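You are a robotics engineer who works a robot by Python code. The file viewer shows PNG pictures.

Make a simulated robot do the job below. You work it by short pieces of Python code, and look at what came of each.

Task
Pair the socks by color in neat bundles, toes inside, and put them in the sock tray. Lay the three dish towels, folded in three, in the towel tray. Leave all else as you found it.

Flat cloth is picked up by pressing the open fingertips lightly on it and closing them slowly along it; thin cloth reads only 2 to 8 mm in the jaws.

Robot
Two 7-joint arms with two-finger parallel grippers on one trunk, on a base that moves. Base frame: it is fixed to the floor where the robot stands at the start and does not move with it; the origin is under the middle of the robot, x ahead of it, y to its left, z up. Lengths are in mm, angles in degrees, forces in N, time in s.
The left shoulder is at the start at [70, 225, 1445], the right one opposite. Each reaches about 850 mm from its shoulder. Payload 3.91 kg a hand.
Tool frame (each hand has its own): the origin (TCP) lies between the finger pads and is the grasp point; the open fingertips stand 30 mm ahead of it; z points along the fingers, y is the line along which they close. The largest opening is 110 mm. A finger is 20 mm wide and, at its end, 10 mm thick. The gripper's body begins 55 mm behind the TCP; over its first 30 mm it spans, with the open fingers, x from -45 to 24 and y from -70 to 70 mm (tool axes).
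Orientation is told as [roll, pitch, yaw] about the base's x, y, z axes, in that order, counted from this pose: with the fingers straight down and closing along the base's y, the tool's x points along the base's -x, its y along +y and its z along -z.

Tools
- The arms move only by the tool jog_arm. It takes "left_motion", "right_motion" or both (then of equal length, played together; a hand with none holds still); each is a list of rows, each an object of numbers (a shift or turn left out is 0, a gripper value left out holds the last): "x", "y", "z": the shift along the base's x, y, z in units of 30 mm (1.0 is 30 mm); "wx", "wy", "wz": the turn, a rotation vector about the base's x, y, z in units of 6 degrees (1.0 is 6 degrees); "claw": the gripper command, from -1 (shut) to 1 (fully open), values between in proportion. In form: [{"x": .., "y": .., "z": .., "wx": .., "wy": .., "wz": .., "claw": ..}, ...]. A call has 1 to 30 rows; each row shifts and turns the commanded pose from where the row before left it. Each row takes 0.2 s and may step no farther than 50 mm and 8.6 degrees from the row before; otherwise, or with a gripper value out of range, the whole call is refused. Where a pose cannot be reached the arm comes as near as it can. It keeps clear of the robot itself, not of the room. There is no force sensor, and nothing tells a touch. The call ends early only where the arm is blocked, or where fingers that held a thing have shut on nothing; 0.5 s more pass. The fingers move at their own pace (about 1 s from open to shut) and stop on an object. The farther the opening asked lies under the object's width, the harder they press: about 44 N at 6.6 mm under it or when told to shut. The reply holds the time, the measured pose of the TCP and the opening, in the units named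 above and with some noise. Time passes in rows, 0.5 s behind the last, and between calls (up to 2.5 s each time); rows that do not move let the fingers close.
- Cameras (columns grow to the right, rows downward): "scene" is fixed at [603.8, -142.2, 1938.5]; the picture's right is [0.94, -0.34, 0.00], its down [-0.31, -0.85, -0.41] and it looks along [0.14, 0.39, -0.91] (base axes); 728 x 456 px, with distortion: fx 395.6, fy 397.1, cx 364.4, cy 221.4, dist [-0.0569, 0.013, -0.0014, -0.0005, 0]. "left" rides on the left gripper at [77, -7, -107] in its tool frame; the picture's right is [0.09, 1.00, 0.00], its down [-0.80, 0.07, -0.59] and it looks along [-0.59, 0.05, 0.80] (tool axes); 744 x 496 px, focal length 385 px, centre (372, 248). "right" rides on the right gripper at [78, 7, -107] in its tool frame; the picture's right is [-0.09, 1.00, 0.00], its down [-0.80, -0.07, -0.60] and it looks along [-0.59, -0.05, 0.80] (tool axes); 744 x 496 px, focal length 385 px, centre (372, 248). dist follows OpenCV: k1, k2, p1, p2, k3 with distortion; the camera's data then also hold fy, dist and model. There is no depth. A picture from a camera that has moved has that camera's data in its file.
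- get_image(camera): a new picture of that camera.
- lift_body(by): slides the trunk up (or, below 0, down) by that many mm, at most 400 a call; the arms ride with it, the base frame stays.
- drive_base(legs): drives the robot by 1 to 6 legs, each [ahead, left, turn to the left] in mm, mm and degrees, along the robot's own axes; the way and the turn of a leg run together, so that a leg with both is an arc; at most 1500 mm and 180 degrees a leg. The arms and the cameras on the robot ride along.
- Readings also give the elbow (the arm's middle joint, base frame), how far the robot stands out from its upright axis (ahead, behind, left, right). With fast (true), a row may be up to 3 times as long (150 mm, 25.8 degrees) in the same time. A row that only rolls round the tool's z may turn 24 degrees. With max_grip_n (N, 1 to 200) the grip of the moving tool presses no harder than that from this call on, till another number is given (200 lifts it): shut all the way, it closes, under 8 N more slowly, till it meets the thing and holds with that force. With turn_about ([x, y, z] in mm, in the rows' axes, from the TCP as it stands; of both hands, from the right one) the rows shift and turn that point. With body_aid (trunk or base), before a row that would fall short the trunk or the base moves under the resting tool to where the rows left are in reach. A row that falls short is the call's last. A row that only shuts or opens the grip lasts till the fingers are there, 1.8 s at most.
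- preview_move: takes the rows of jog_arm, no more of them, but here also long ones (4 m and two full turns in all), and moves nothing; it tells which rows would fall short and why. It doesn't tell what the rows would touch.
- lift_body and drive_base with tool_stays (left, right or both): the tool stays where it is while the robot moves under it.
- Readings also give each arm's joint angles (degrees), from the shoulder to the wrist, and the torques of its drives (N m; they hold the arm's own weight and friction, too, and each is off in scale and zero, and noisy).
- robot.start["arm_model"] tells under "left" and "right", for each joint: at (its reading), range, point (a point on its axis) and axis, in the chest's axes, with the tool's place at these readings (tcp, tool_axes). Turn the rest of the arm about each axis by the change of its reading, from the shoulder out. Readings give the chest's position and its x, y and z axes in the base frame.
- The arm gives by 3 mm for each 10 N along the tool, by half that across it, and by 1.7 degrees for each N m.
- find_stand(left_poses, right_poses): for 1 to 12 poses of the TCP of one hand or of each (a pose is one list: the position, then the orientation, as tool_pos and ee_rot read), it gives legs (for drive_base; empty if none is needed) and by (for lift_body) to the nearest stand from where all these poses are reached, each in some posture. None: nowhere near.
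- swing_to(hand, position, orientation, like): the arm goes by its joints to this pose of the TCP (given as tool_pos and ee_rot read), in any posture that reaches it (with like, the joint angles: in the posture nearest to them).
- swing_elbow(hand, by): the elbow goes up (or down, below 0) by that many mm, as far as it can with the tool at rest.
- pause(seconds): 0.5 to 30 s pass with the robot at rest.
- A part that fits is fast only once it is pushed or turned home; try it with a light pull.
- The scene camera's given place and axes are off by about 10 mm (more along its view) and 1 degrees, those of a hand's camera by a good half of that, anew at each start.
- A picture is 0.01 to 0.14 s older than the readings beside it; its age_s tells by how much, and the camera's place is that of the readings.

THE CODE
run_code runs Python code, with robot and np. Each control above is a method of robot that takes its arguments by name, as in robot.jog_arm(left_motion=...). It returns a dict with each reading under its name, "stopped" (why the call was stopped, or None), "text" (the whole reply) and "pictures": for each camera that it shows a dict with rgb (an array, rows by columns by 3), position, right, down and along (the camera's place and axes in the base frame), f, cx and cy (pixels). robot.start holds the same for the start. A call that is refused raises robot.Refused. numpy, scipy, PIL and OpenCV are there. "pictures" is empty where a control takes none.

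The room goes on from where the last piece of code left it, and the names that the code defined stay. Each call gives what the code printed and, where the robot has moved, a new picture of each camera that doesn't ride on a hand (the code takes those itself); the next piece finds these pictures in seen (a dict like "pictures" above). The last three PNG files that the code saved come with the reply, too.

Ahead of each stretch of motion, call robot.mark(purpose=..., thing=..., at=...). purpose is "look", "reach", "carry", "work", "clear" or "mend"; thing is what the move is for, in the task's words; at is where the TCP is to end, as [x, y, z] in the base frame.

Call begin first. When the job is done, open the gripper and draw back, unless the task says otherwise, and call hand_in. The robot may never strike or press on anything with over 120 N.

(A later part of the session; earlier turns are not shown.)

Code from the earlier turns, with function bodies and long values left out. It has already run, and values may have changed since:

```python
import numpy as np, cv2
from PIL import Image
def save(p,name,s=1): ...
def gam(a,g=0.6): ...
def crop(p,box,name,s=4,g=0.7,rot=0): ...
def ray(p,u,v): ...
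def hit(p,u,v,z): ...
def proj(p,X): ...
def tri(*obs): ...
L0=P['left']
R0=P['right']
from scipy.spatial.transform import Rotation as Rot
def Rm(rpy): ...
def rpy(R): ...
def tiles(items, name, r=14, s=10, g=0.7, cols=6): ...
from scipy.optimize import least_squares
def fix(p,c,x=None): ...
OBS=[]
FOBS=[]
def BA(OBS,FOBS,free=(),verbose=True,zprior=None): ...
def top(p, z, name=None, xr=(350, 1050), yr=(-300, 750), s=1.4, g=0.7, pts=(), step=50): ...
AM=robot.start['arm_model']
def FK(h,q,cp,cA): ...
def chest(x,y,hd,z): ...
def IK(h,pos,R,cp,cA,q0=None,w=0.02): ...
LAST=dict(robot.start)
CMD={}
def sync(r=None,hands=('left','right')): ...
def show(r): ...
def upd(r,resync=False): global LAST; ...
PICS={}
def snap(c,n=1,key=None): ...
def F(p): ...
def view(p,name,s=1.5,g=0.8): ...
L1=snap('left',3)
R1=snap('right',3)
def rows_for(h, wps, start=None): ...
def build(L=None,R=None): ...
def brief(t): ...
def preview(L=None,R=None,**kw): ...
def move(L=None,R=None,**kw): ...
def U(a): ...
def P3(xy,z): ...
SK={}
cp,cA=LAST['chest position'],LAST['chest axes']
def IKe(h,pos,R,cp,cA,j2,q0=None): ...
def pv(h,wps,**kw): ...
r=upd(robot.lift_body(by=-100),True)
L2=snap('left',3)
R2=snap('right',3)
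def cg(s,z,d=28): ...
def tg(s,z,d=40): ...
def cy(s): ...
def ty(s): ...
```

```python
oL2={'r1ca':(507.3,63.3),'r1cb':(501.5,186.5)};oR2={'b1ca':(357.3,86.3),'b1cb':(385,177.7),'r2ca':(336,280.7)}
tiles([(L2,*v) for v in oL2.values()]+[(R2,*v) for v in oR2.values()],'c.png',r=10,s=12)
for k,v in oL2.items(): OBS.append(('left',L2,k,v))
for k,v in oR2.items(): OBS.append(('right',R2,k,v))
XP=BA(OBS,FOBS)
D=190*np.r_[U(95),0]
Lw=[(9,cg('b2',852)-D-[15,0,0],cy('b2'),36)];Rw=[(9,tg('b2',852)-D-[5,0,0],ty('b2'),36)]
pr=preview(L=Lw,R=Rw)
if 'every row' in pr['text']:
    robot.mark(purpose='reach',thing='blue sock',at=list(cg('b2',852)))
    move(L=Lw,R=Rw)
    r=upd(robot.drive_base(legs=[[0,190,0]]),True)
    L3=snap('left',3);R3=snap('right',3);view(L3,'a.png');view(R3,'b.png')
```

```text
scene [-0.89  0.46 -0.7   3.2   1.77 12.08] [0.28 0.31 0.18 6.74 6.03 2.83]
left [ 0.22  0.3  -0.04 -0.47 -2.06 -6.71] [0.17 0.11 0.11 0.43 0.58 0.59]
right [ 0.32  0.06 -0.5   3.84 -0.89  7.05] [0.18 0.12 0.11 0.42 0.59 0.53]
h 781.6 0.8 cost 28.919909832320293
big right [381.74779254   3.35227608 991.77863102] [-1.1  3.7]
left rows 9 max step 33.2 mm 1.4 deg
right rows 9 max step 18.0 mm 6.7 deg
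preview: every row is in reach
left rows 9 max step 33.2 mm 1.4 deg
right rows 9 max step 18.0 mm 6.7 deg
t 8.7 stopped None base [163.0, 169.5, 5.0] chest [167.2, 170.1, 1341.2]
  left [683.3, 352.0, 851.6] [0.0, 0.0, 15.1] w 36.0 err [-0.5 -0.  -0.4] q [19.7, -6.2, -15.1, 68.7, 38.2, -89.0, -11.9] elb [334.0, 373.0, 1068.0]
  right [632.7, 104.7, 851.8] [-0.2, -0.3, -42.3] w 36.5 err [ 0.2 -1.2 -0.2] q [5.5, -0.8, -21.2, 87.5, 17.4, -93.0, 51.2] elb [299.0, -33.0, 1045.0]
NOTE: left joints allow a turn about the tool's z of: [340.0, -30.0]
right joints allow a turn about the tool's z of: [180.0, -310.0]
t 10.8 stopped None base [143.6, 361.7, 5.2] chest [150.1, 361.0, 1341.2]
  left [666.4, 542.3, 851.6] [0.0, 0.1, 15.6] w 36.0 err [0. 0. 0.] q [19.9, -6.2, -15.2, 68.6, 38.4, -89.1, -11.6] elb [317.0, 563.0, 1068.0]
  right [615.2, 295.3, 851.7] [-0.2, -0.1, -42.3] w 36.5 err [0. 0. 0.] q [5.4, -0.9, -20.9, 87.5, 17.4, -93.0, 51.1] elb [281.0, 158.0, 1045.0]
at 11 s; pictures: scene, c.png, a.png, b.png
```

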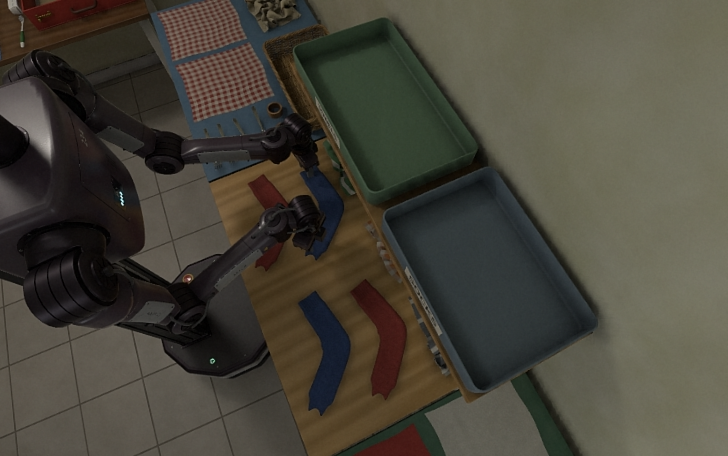

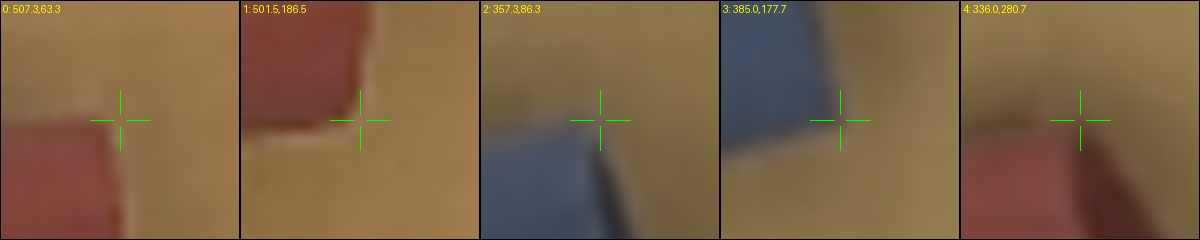

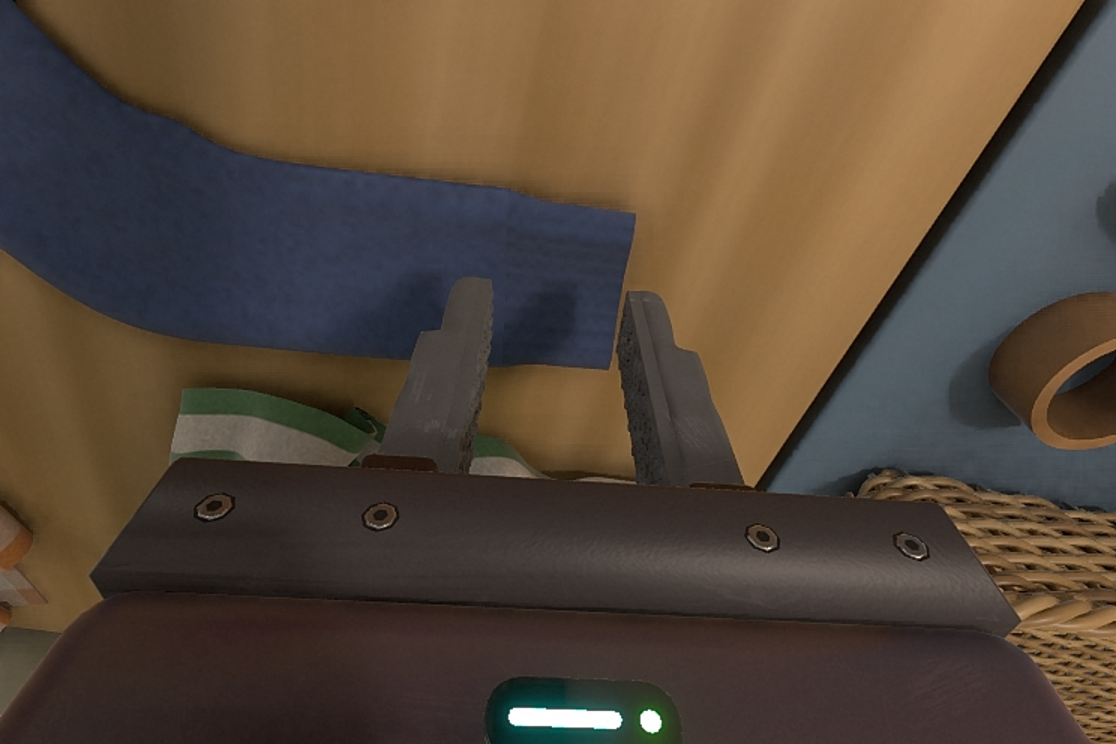

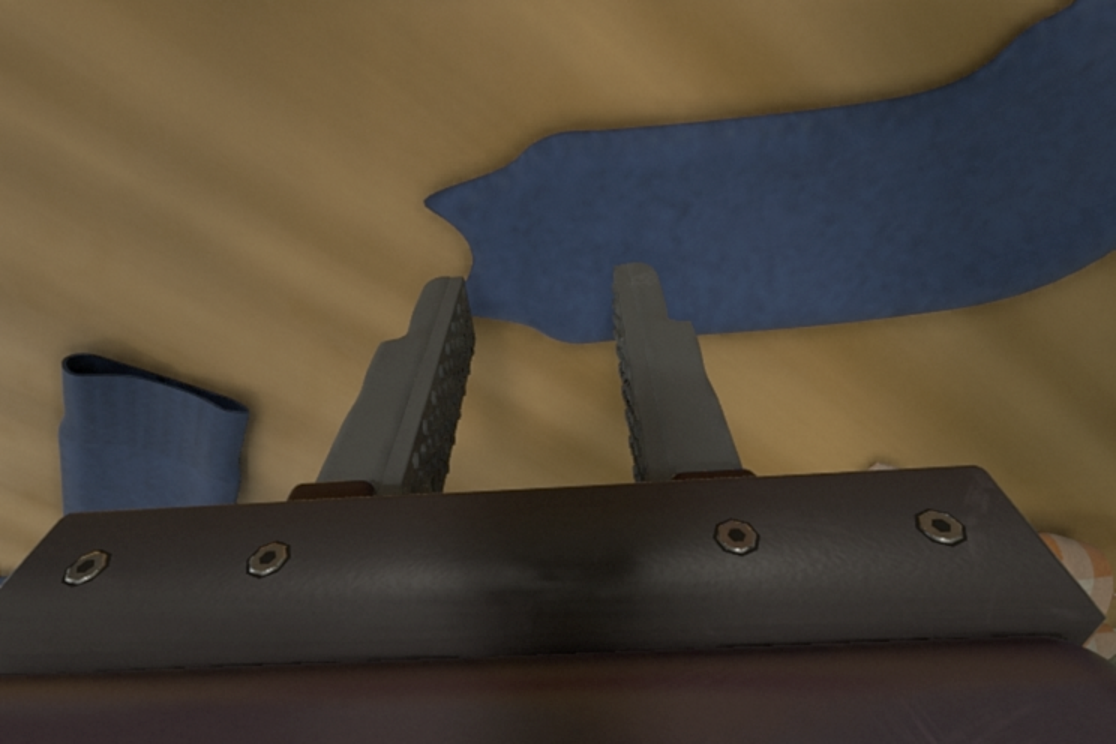

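```python
oL3={'b2ca':(423.3,142),'b2cb':(406.7,246)};oR3={'b2ta':(283,134.5)}
for k,v in oL3.items(): print(k,(proj(F(L3),XP[k])-v).round(1),hit(F(L3),*v,781.6).round(1),XP[k].round(1))
for k,v in oR3.items(): print(k,(proj(F(R3),XP[k])-v).round(1),hit(F(R3),*v,781.6).round(1),XP[k].round(1))
crop(R3,(25,220,185,340),'a.png',7)
from scipy.ndimage import gaussian_filter as gf
def zscan(pa,pb,xr,yr,zs=np.arange(765,795,1.),s=1,s1=1.5,s2=7):
    out=[]
    for z in zs:
        ims=[]
        for p in(pa,pb):
            a=np.log(top(F(p),z,xr=xr,yr=yr,s=s,g=1).astype(float).sum(2)+1);a=gf(a,s1)-gf(a,s2);a=a[6:-6,6:-6];ims.append((a-a.mean())/a.std())
        out.append((ims[0]*ims[1]).mean())
    out=np.array(out);i=out.argmax();return zs[i],out[i].round(2),out[[0,-1]].round(2)
print(zscan(L0,R1,(490,560),(190,260)))
print(zscan(R0,R1,(490,560),(180,250)))
print(zscan(R0,R2,(490,560),(180,240)))
print(zscan(L0,R2,(490,560),(190,240)))
print(zscan(L0,L1,(590,625),(420,520)))
print(zscan(L0,L3,(590,625),(440,520)))
print(zscan(L0,R3,(500,550),(200,300)))
print(zscan(R2,R3,(500,580),(190,250)))
print('sock',zscan(L0,L2,(510,560),(440,480),s=2,s1=1,s2=4),zscan(L1,L2,(500,545),(480,560),s=2,s1=1,s2=4),zscan(L1,L3,(665,710),(470,550),s=2,s1=1,s2=4))
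Image.fromarray(np.hstack([top(F(p),780,xr=(450,700),yr=(100,400),s=1.5) for p in(L0,R1,R3)])).save('b.png')
```

```text
b2ca [-0.9  1.4] [644.  561.  781.6] [644.7 560.9 781.8]
b2cb [-3.  -0.5] [703.8 578.8 781.6] [703.8 576.9 782. ]
b2ta [-0.6  1.1] [580.  279.8 781.6] [580.2 278.7 780.6]
(np.float64(778.0), np.float64(0.52), array([ 0.08, -0.14]))
(np.float64(778.0), np.float64(0.82), array([ 0.31, -0.01]))
(np.float64(779.0), np.float64(0.77), array([0.35, 0.17]))
(np.float64(777.0), np.float64(0.44), array([ 0.06, -0.2 ]))
(np.float64(769.0), np.float64(0.22), array([ 0.06, -0.05]))
(np.float64(780.0), np.float64(0.27), array([ 0.1 , -0.12]))
(np.float64(765.0), np.float64(0.04), array([ 0.04, -0.02]))
(np.float64(777.0), np.float64(0.96), array([-0.57, -0.7 ]))
sock (np.float64(781.0), np.float64(0.13), array([ 0.02, -0.04])) (np.float64(781.0), np.float64(0.84), array([0.03, 0.1 ])) (np.float64(782.0), np.float64(0.48), array([-0.01, -0.08]))
at 11 s; pictures: a.png, b.png
```

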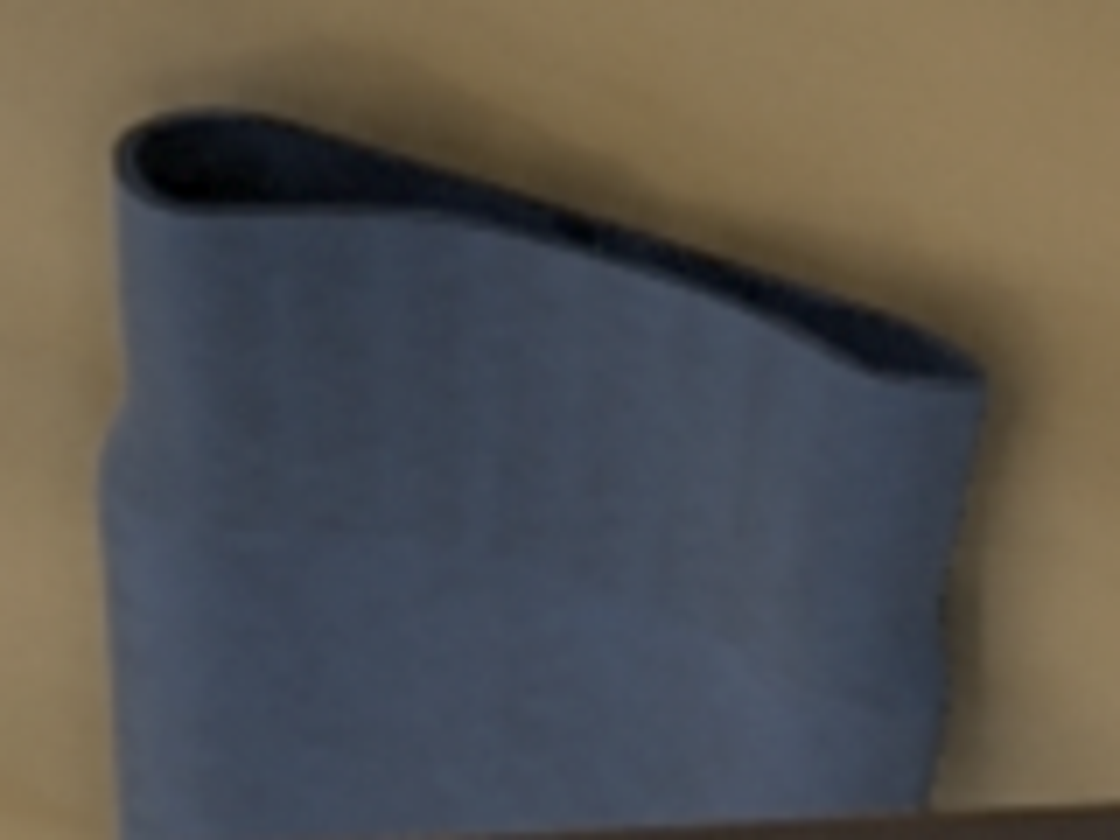

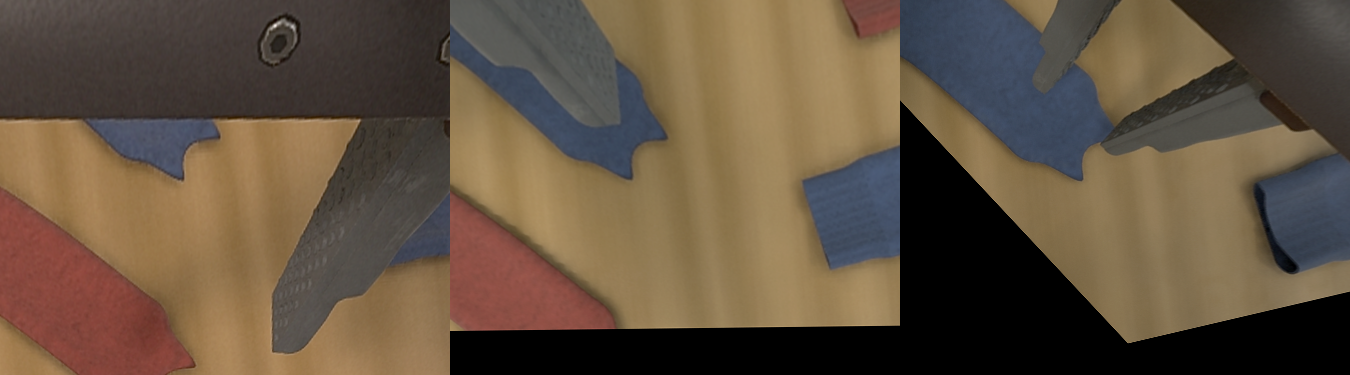

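```python
ZT=777.5
def torq(n=12):
    rs=[robot.get_image(camera='scene') for i in range(n)]
    return {h:np.mean([r[h+'_joint torques'] for r in rs],0) for h in('left','right')},{h:np.mean([r[h+'_tool_pos'] for r in rs],0) for h in('left','right')}
def fz(h,dt):
    t,R,pts,axs=FK(h,LAST[h+'_joint angles'],LAST['chest position'],LAST['chest axes'])
    J=np.array([np.cross(a,t-p)/1000 for p,a in zip(pts,axs)])
    return (-np.linalg.lstsq(J,dt,rcond=None)[0]).round(1),J[:,2].round(2)
robot.mark(purpose='reach',thing='blue sock',at=list(cg('b2',809.5)))
move(L=[(3,cg('b2',826),cy('b2'),36),(5,cg('b2',815),None,36)],R=[(3,tg('b2',826),ty('b2'),36),(5,tg('b2',815),None,36)])
T0,p0=torq();print(T0,p0)
move(L=[(2,cg('b2',809.5),None,36)],R=[(2,tg('b2',809.5),None,36)])
T1,p1=torq();print(T1,p1)
for h in T0: print(h,(T1[h]-T0[h]).round(2),fz(h,T1[h]-T0[h]))
L4=snap('left',3);R4=snap('right',3);view(L4,'a.png');view(R4,'b.png')
```

```text
left rows 5 max step 12.3 mm 0.1 deg
right rows 5 max step 10.4 mm 0.1 deg
t 12.3 stopped None base [143.6, 361.7, 5.1] chest [150.3, 359.9, 1341.0]
  left [682.3, 540.5, 815.4] [0.1, 0.1, 15.6] w 36.0 err [ 0.1 -0.8  0.4] q [23.3, -9.1, -9.5, 57.7, 30.4, -81.0, -7.2] elb [334.0, 551.0, 1077.0]
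  right [620.6, 295.2, 814.3] [-0.2, 0.0, -42.3] w 36.5 err [-0.4 -0.  -0.7] q [6.3, -3.0, -18.9, 79.9, 16.5, -86.7, 50.1] elb [285.0, 168.0, 1046.0]
NOTE: left joints allow a turn about the tool's z of: [340.0, 0.0]
right joints allow a turn about the tool's z of: [70.0, -360.0]
Traceback (most recent call last):
  File "code17", line 12, in <module>
    T0,p0=torq();print(T0,p0)
          ~~~~^^
  File "code17", line 5, in torq
    return {h:np.mean([r[h+'_joint torques'] for r in rs],0) for h in('left','right')},{h:np.mean([r[h+'_tool_pos'] for r in rs],0) for h in('left','right')}
                       ~^^^^^^^^^^^^^^^^^^^^
KeyError: 'left_joint torques'
at 12 s; pictures: scene
```

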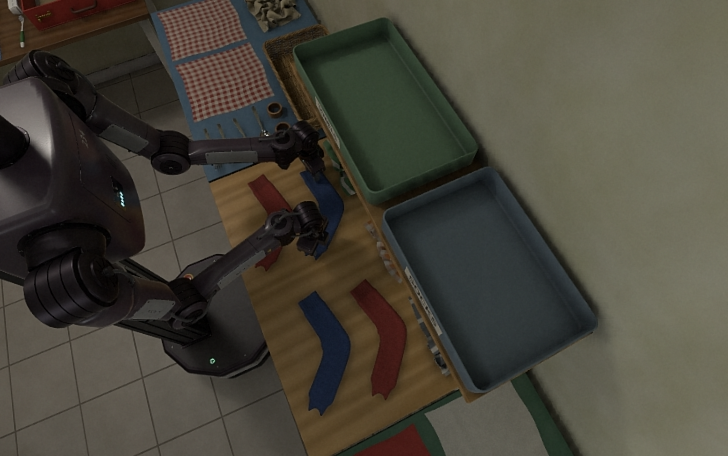

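```python
print(robot.get_image(camera='scene')['text'])
def tq(): return {h:np.array(LAST[h+'_joint torques']) for h in('left','right')}
T0=tq();La=snap('left',2);Ra=snap('right',2)
move(L=[(2,cg('b2',809.5),None,36)],R=[(2,tg('b2',809.5),None,36)])
T1=tq()
for h in T0: print(h,T0[h],(T1[h]-T0[h]).round(2),fz(h,T1[h]-T0[h]))
L4=snap('left',3);R4=snap('right',3)
def pair(pa,pb,name,box=(200,80,560,330),s=2.2,g=0.7):
    ims=[np.array(Image.fromarray(gam(p['rgb'],g)).crop(box).resize((int((box[2]-box[0])*s),int((box[3]-box[1])*s)),Image.BICUBIC)) for p in(pa,pb)]
    Image.fromarray(np.hstack(ims)).save(name)
pair(La,Ra,'a.png');pair(L4,R4,'b.png')
```

```text
taken
left rows 2 max step 2.8 mm 0.0 deg
right rows 2 max step 2.8 mm 0.0 deg
t 12.8 stopped None base [143.6, 361.7, 5.1] chest [149.0, 359.4, 1341.2]
  left [682.3, 540.2, 812.3] [0.0, 0.0, 15.6] w 36.0 err [ 0.1 -1.1  2.8] q [23.5, -9.4, -9.0, 56.7, 30.0, -80.0, -7.1] elb [335.0, 550.0, 1078.0]
  right [621.1, 294.5, 811.8] [0.0, -0.1, -42.4] w 36.5 err [ 0.1 -0.7  2.3] q [6.4, -3.2, -18.6, 79.2, 16.4, -86.0, 50.0] elb [285.0, 169.0, 1046.0]
NOTE: left joints allow a turn about the tool's z of: [340.0, 0.0]
right joints allow a turn about the tool's z of: [60.0, -360.0]
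left [13.24 -3.67 -0.18  8.47 -0.02  0.04 -0.07] [-0.91 -0.22  0.04 -1.85 -0.2   0.15  0.07] (array([-3.3,  1. ,  6.3]), array([ 0.48, -0.08, -0.04,  0.34,  0.  ,  0.  , -0.  ]))
right [ 1.125e+01 -3.460e+00 -4.100e-01  8.450e+00  4.000e-02  4.000e-02
  1.000e-02] [-1.99 -0.28  0.21 -2.12 -0.16  0.15 -0.03] (array([-1.2, -1.5,  6.8]), array([ 0.4 , -0.12, -0.01,  0.36,  0.  ,  0.  ,  0.  ]))
at 13 s; pictures: scene, a.png, b.png
```

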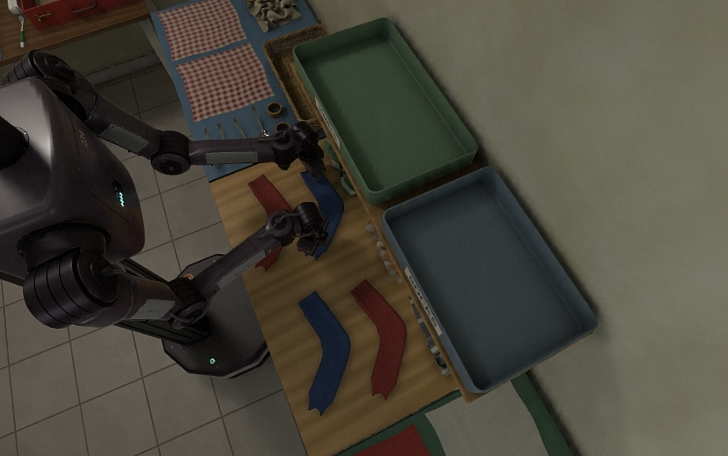

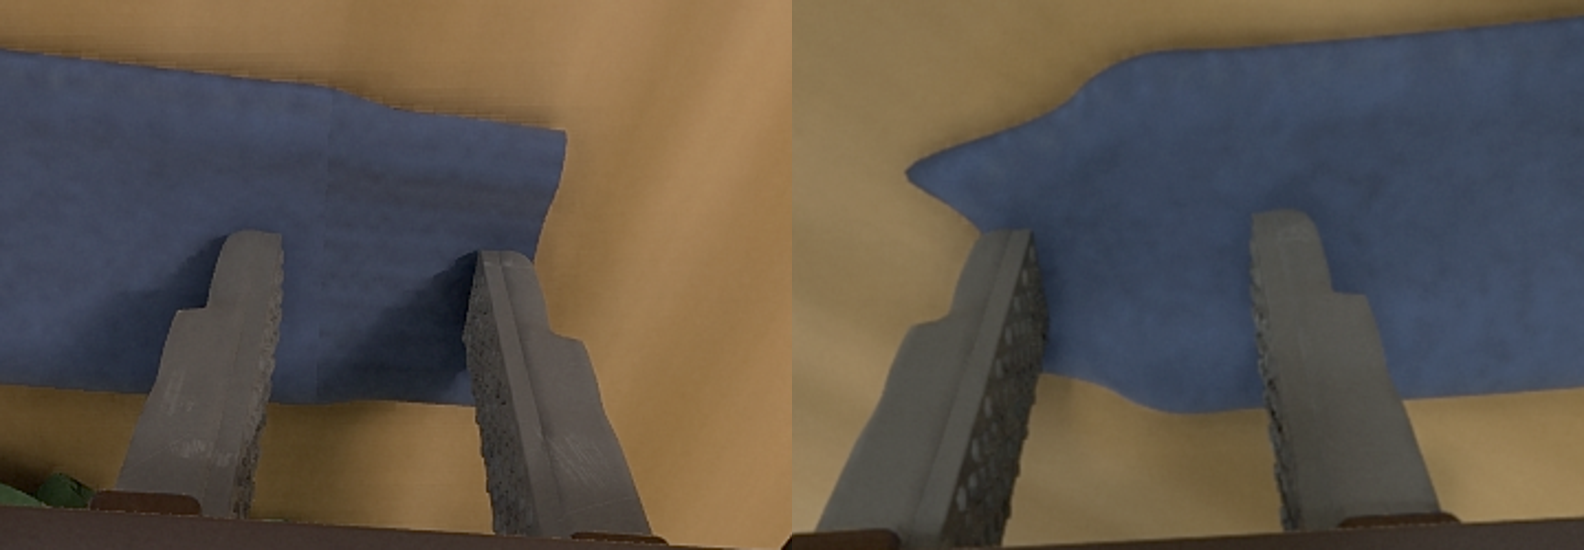

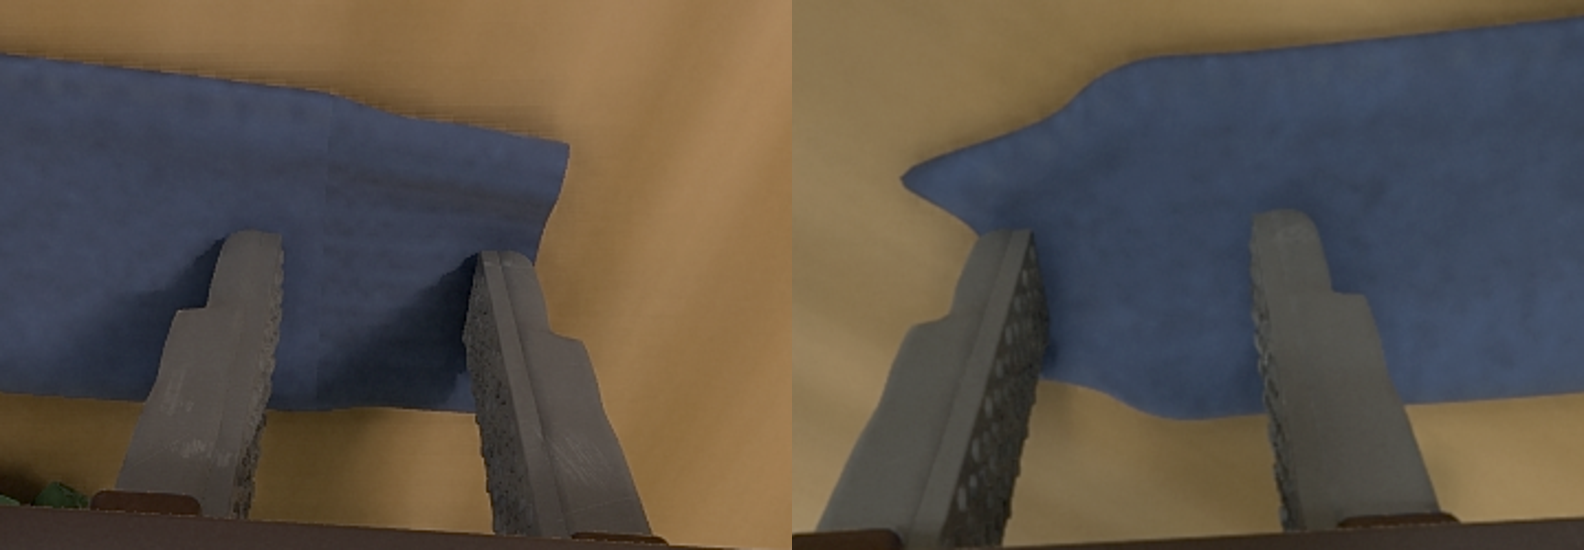

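```python
def pinch(hs,w0=None,n=6,extra=2,dz=0.5,**kw):
    # hs: {hand: xy shift vector while closing}
    out={}
    for h,sh in hs.items():
        w=CMD[h][2];rows=[];sh=np.array(sh,float)
        for i in range(n+extra):
            ww=max(0,w*(1-(i+1)/n));k=1/(n-1) if 1<=i<n else 0
            rows.append(dict(x=sh[0]*k/30,y=sh[1]*k/30,z=dz*k/30,claw=ww/55-1))
        out[h+'_motion']=rows;CMD[h][0]=CMD[h][0]+np.r_[sh,dz];CMD[h][2]=0
    r=robot.jog_arm(**out,**kw);upd(r);return r
pinch({'left':-14*U(SK['b2']['leg']),'right':14*U(SK['b2']['foot'])})
L4=snap('left',3);R4=snap('right',3);pair(L4,R4,'b.png',box=(160,40,600,330),s=1.9)
```

```text
t 15.0 stopped None base [143.6, 361.7, 5.1] chest [149.2, 359.7, 1340.9]
  left [686.8, 527.3, 812.5] [-0.1, -0.1, 15.4] w 5.5 err [ 0.8 -0.5  2.5] q [24.2, -9.6, -10.2, 55.7, 26.4, -80.0, -2.5] elb [338.0, 549.0, 1080.0]
  right [630.8, 304.9, 811.9] [0.0, -0.1, -42.3] w 3.5 err [ 0.4 -0.6  1.9] q [8.8, -4.2, -19.1, 76.3, 16.5, -85.6, 50.5] elb [297.0, 176.0, 1049.0]
at 15 s; pictures: scene, b.png
```

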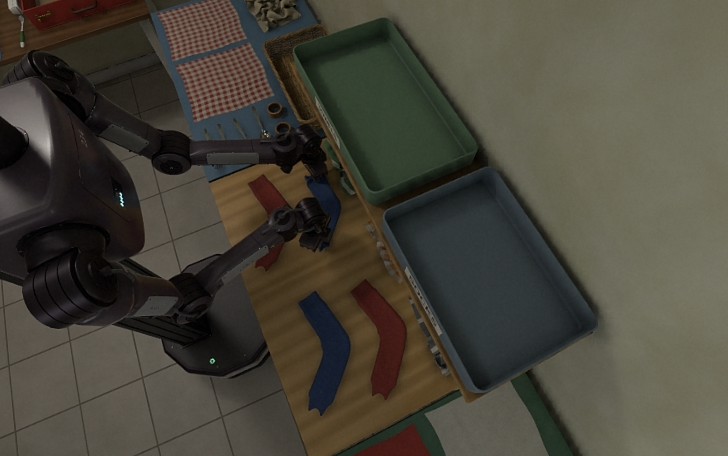

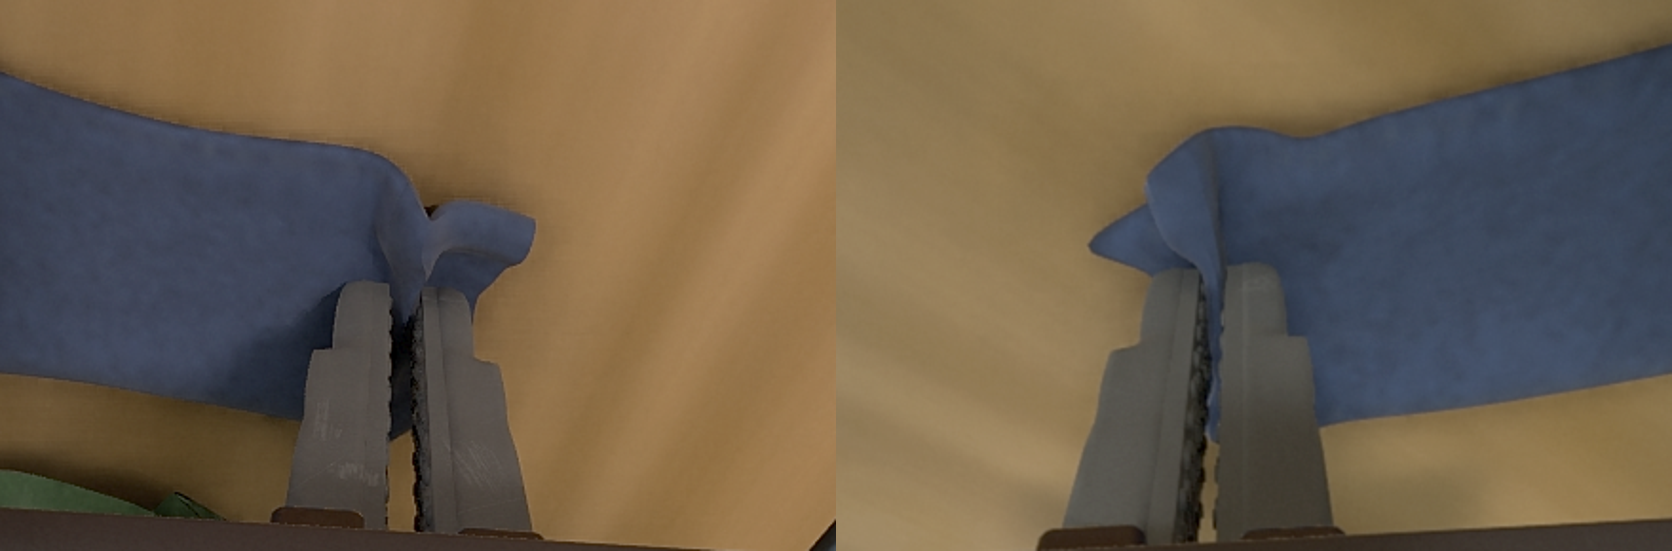

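```python
def Rw(yaw,tilt=0,az=5):
    # yaw about z, then lean the fingers toward azimuth az by tilt degrees
    ax=np.r_[U(az-90),0]
    return Rot.from_rotvec(ax*np.radians(tilt)).as_matrix()@Rm([0,0,yaw])
print(Rw(0,15)[:,2])
pl,prr=CMD['left'][0],CMD['right'][0];f=np.r_[U(5),0];Z=np.array([0,0,1.])
Lp=[(3,pl-12*f+35*Z,None,0),(8,pl-72*f+122*Z,Rw(17,10),0)]
Rp=[(3,prr-10*f+35*Z,None,0),(8,prr-64*f+122*Z,Rw(-40.5,10),0)]
pr=preview(L=Lp,R=Rp)
if 'every row' in pr['text']:
    robot.mark(purpose='carry',thing='blue sock',at=[563,115,815])
    move(L=Lp,R=Rp)
    L4=snap('left',2);R4=snap('right',2);view(L4,'a.png',1.2);view(R4,'b.png',1.2)
```

```text
[ 0.25783416  0.02255757 -0.96592583]
left rows 8 max step 25.5 mm 2.8 deg
right rows 8 max step 24.7 mm 2.8 deg
preview: every row is in reach
left rows 8 max step 25.5 mm 2.8 deg
right rows 8 max step 24.7 mm 2.8 deg
t 17.1 stopped None base [143.6, 361.7, 5.1] chest [148.8, 359.4, 1341.2]
  left [613.9, 520.0, 932.3] [-2.2, -9.7, 17.1] w 3.2 err [-0.3 -1.5  0.3] q [7.1, 5.1, -26.5, 100.7, 31.0, -96.6, 7.8] elb [248.0, 612.0, 1046.0]
  right [566.0, 299.0, 931.9] [7.3, -7.0, -40.8] w 3.5 err [-0.6 -1.  -0.1] q [-2.2, 10.9, -32.0, 112.7, 21.6, -96.9, 57.5] elb [245.0, 96.0, 1044.0]
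NOTE: left joints allow a turn about the tool's z of: [0.0, -200.0]
right joints allow a turn about the tool's z of: [150.0, -50.0]
at 17 s; pictures: scene, a.png, b.png
```

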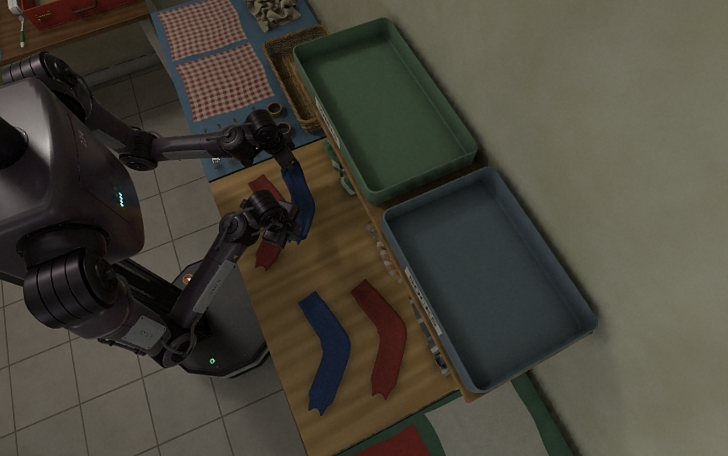

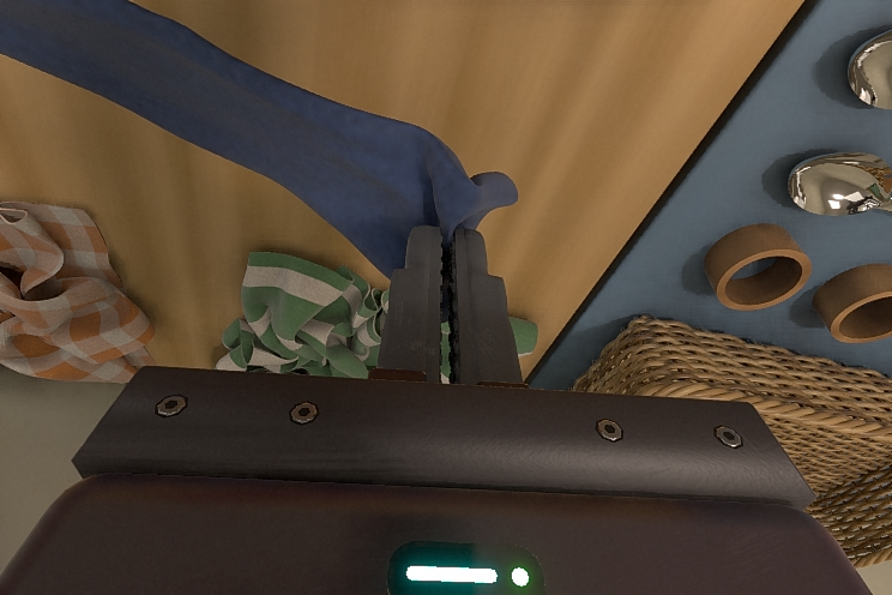

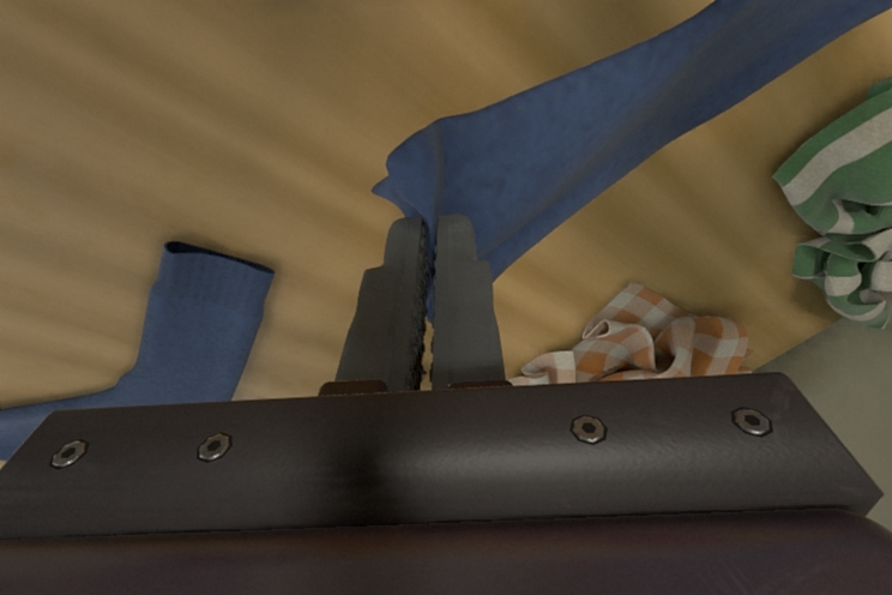

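```python
PICS['tw_l1']=L4;PICS['tw_r1']=R4
r=upd(robot.drive_base(legs=[[0,-392,0]]),True)
L5=snap('left',2);R5=snap('right',2);view(L5,'a.png',1.2);view(R5,'b.png',1.2)
S=snap('scene',3);crop(S,(230,230,430,440),'c.png',4)
print(cg('b1',815,42),tg('b1',815,54))
```

```text
t 19.5 stopped None base [178.3, -26.9, 5.2] chest [184.8, -32.9, 1341.2]
  left [648.9, 131.3, 932.6] [-2.1, -9.7, 17.1] w 3.2 err [0. 0. 0.] q [6.9, 5.1, -26.3, 100.9, 31.0, -96.6, 7.5] elb [282.0, 224.0, 1046.0]
  right [601.9, -90.3, 931.6] [7.3, -6.8, -40.7] w 3.5 err [0. 0. 0.] q [-2.0, 10.9, -32.2, 112.6, 21.6, -97.0, 57.7] elb [281.0, -292.0, 1044.0]
[562.9785511  115.54684355 815.        ] [ 515.50539532 -107.61080657  815.        ]
at 20 s; pictures: scene, a.png, b.png, c.png
```

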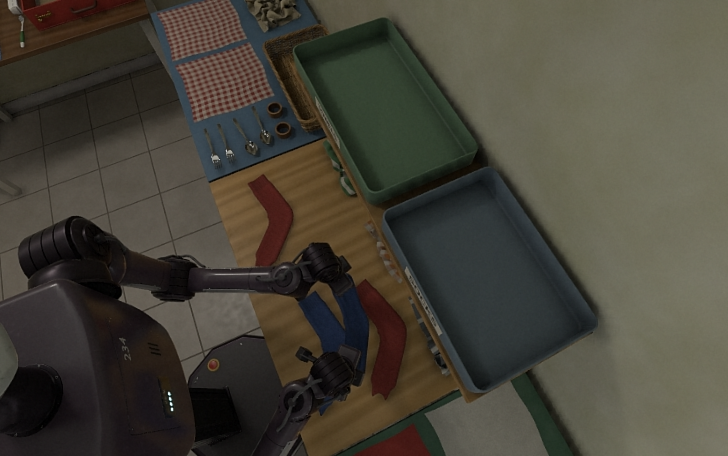

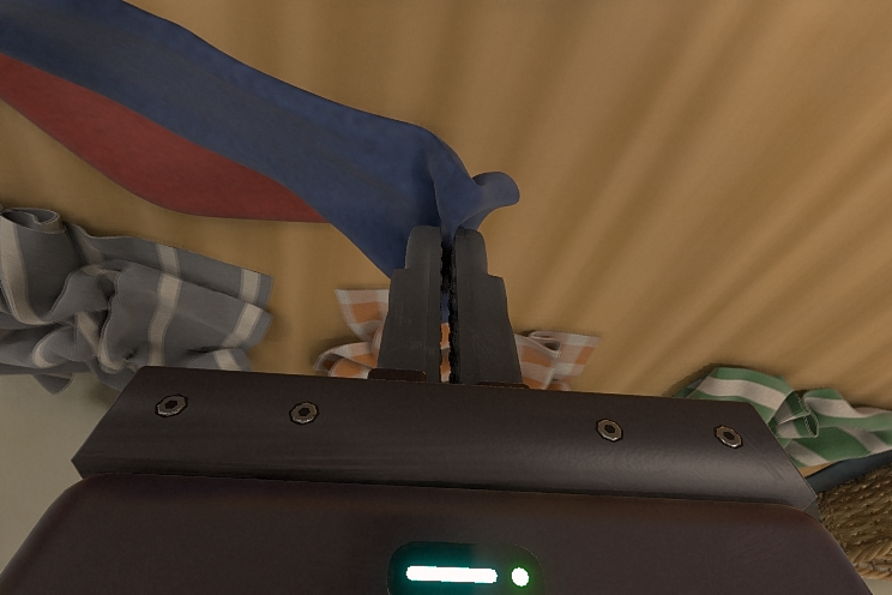

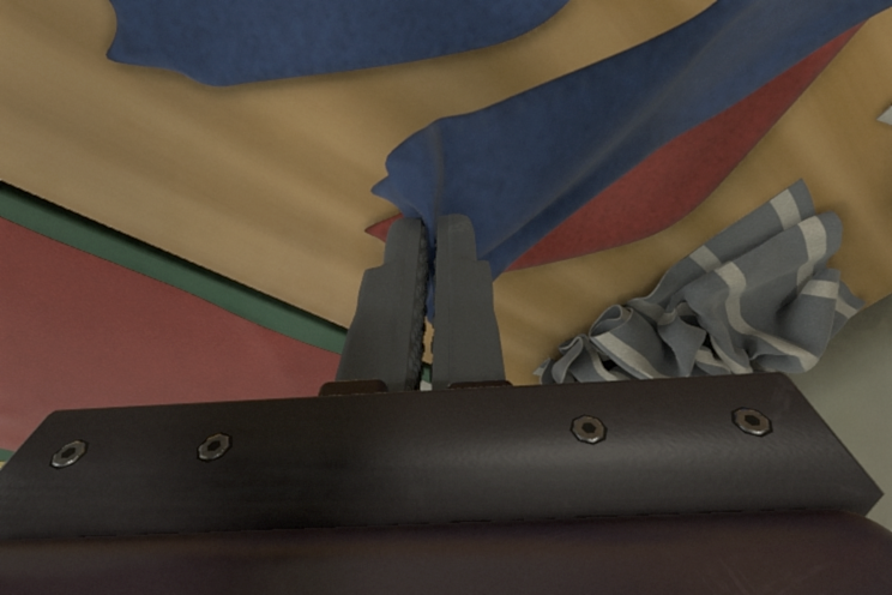

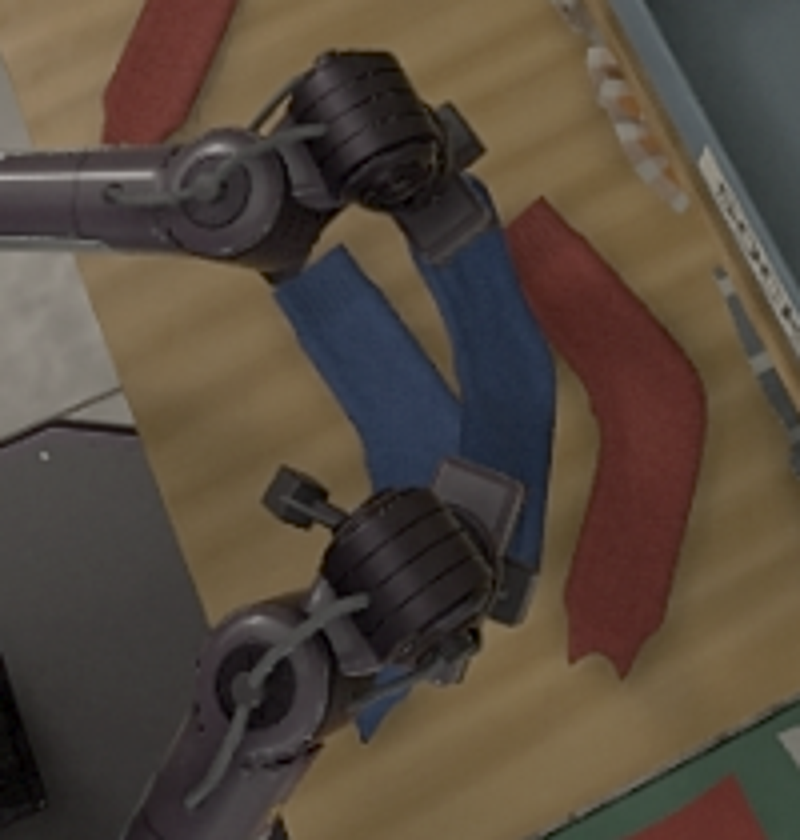

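```python
PICS['tw_l2']=L5;PICS['tw_r2']=R5
print([hit(F(S),368,323,z).round() for z in(800,820,840,860)])
def lay_on(s,zf=819):
    n=np.r_[U(SK[s]['a']-90),0];out={}
    for h,g,yw in(('L',cg(s,zf,42),SK[s]['leg']-90),('R',tg(s,zf,54),SK[s]['foot']-90)):
        out[h]=[(3,g+45*n+92*Z,Rw(yw,10),0),(6,g+18*n+55*Z,Rw(yw,6),0),(8,g+4*n+22*Z,Rw(yw,2),0),(10,g,Rw(yw,0),0)]
    return out
w=lay_on('b1');pr=preview(**w)
if 'every row' in pr['text']:
    move(**w)
    L5=snap('left',2);R5=snap('right',2);view(L5,'a.png',1.2);view(R5,'b.png',1.2)
    S=snap('scene',3);crop(S,(230,230,430,440),'c.png',4)
```

```text
[array([691.,  22., 800.]), array([690.,  19., 820.]), array([688.,  16., 840.]), array([687.,  14., 860.])]
left rows 10 max step 21.5 mm 2.1 deg
right rows 10 max step 21.9 mm 2.1 deg
preview: every row is in reach
left rows 10 max step 21.5 mm 2.1 deg
right rows 10 max step 21.9 mm 2.1 deg
t 23.2 stopped None base [180.9, -26.2, 5.5] chest [183.0, -28.2, 1341.3]
  left [562.9, 117.1, 819.0] [-0.2, -0.1, 17.6] w 3.2 err [-0.1  1.6 -0. ] q [-5.5, 1.2, -24.7, 93.8, 30.2, -87.8, 6.9] elb [219.0, 199.0, 1041.0]
  right [515.1, -106.0, 819.7] [0.0, -0.4, -40.3] w 3.5 err [-0.4  1.6  0.7] q [-16.4, 8.1, -28.6, 105.1, 21.9, -86.4, 53.3] elb [207.0, -285.0, 1050.0]
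NOTE: left joints allow a turn about the tool's z of: [310.0, -100.0]
right joints allow a turn about the tool's z of: [180.0, -320.0]
at 23 s; pictures: scene, a.png, b.png, c.png
```

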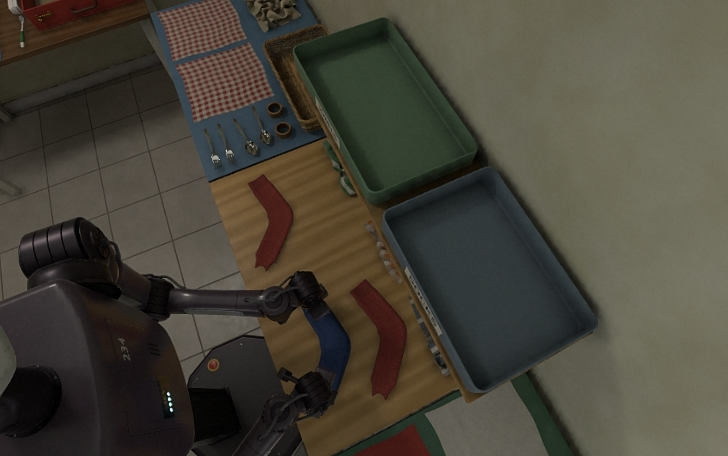

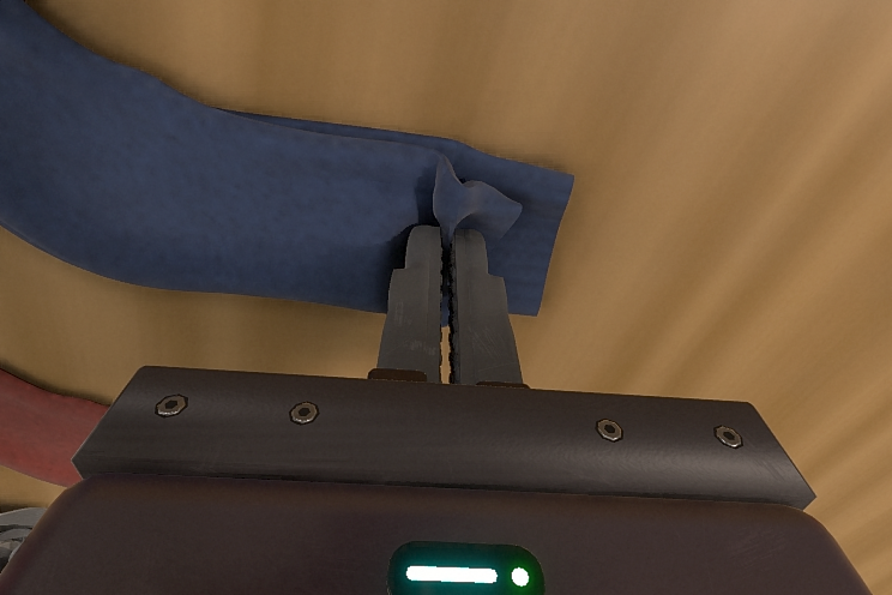

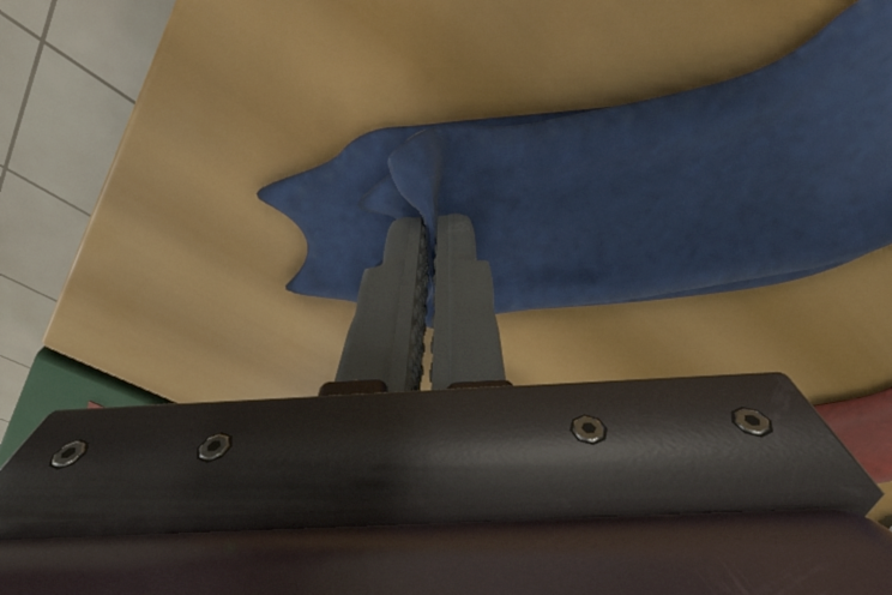

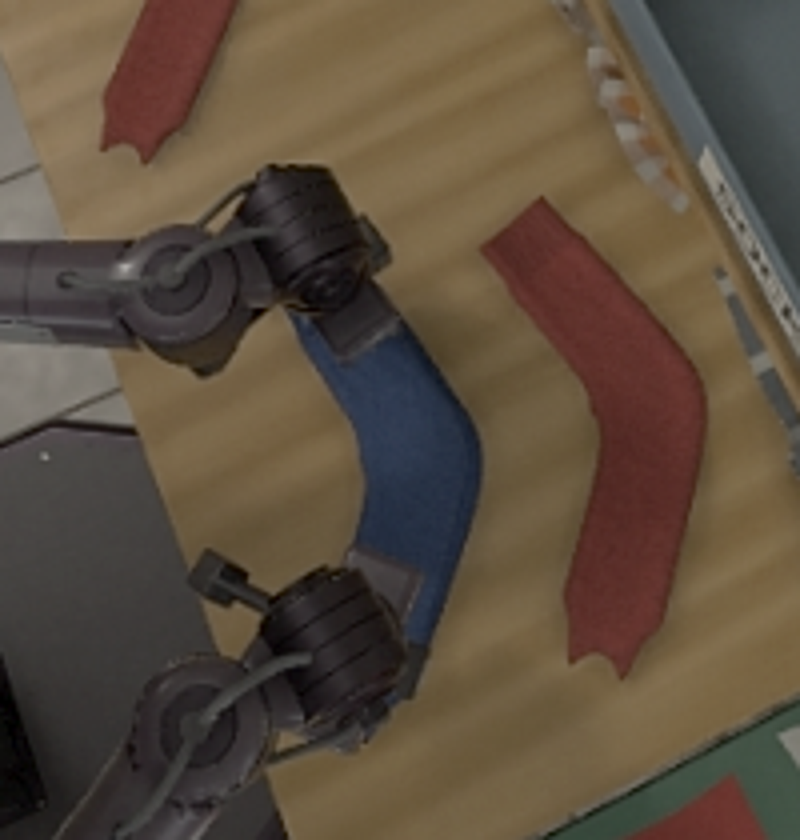

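```python
def spread(hs,w=40,n=5,z=None,up=22,**kw):
    out={}
    for h,sh in hs.items():
        rows=[];sh=np.array(sh,float);dz=0 if z is None else z-CMD[h][0][2]
        for i in range(n+1):
            ww=5+(w-5)*min(1,(i+1)/n);k=1/n if i>=1 else 0
            rows.append(dict(x=sh[0]*k/30,y=sh[1]*k/30,z=(dz/30 if i==0 else 0),claw=ww/55-1))
        if up:
            rows+=[dict(z=up*0.3/30),dict(z=up*0.7/30)]
        out[h+'_motion']=rows;CMD[h][0]=CMD[h][0]+np.r_[sh,dz+up];CMD[h][2]=w
    r=robot.jog_arm(**out,**kw);upd(r);return r
robot.mark(purpose='clear',thing='blue sock',at=list(cg('b1',838,25)))
spread({'left':17*U(SK['b1']['leg']),'right':-17*U(SK['b1']['foot'])},w=42,z=816)
L5=snap('left',2);R5=snap('right',2);view(L5,'a.png',1.4);view(R5,'b.png',1.4)
```

```text
t 25.4 stopped None base [180.9, -26.2, 5.5] chest [183.3, -28.1, 1341.2]
  left [558.6, 133.5, 837.6] [-0.2, 0.1, 17.7] w 42.0 err [ 0.7  1.7 -0.4] q [-6.6, 3.4, -23.7, 98.5, 30.1, -91.2, 6.3] elb [213.0, 210.0, 1041.0]
  right [504.1, -118.6, 838.8] [0.0, -0.2, -40.3] w 42.3 err [-0.4  2.   0.8] q [-19.0, 10.4, -28.0, 110.7, 22.3, -88.9, 53.0] elb [195.0, -297.9, 1055.0]
at 25 s; pictures: scene, a.png, b.png
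```

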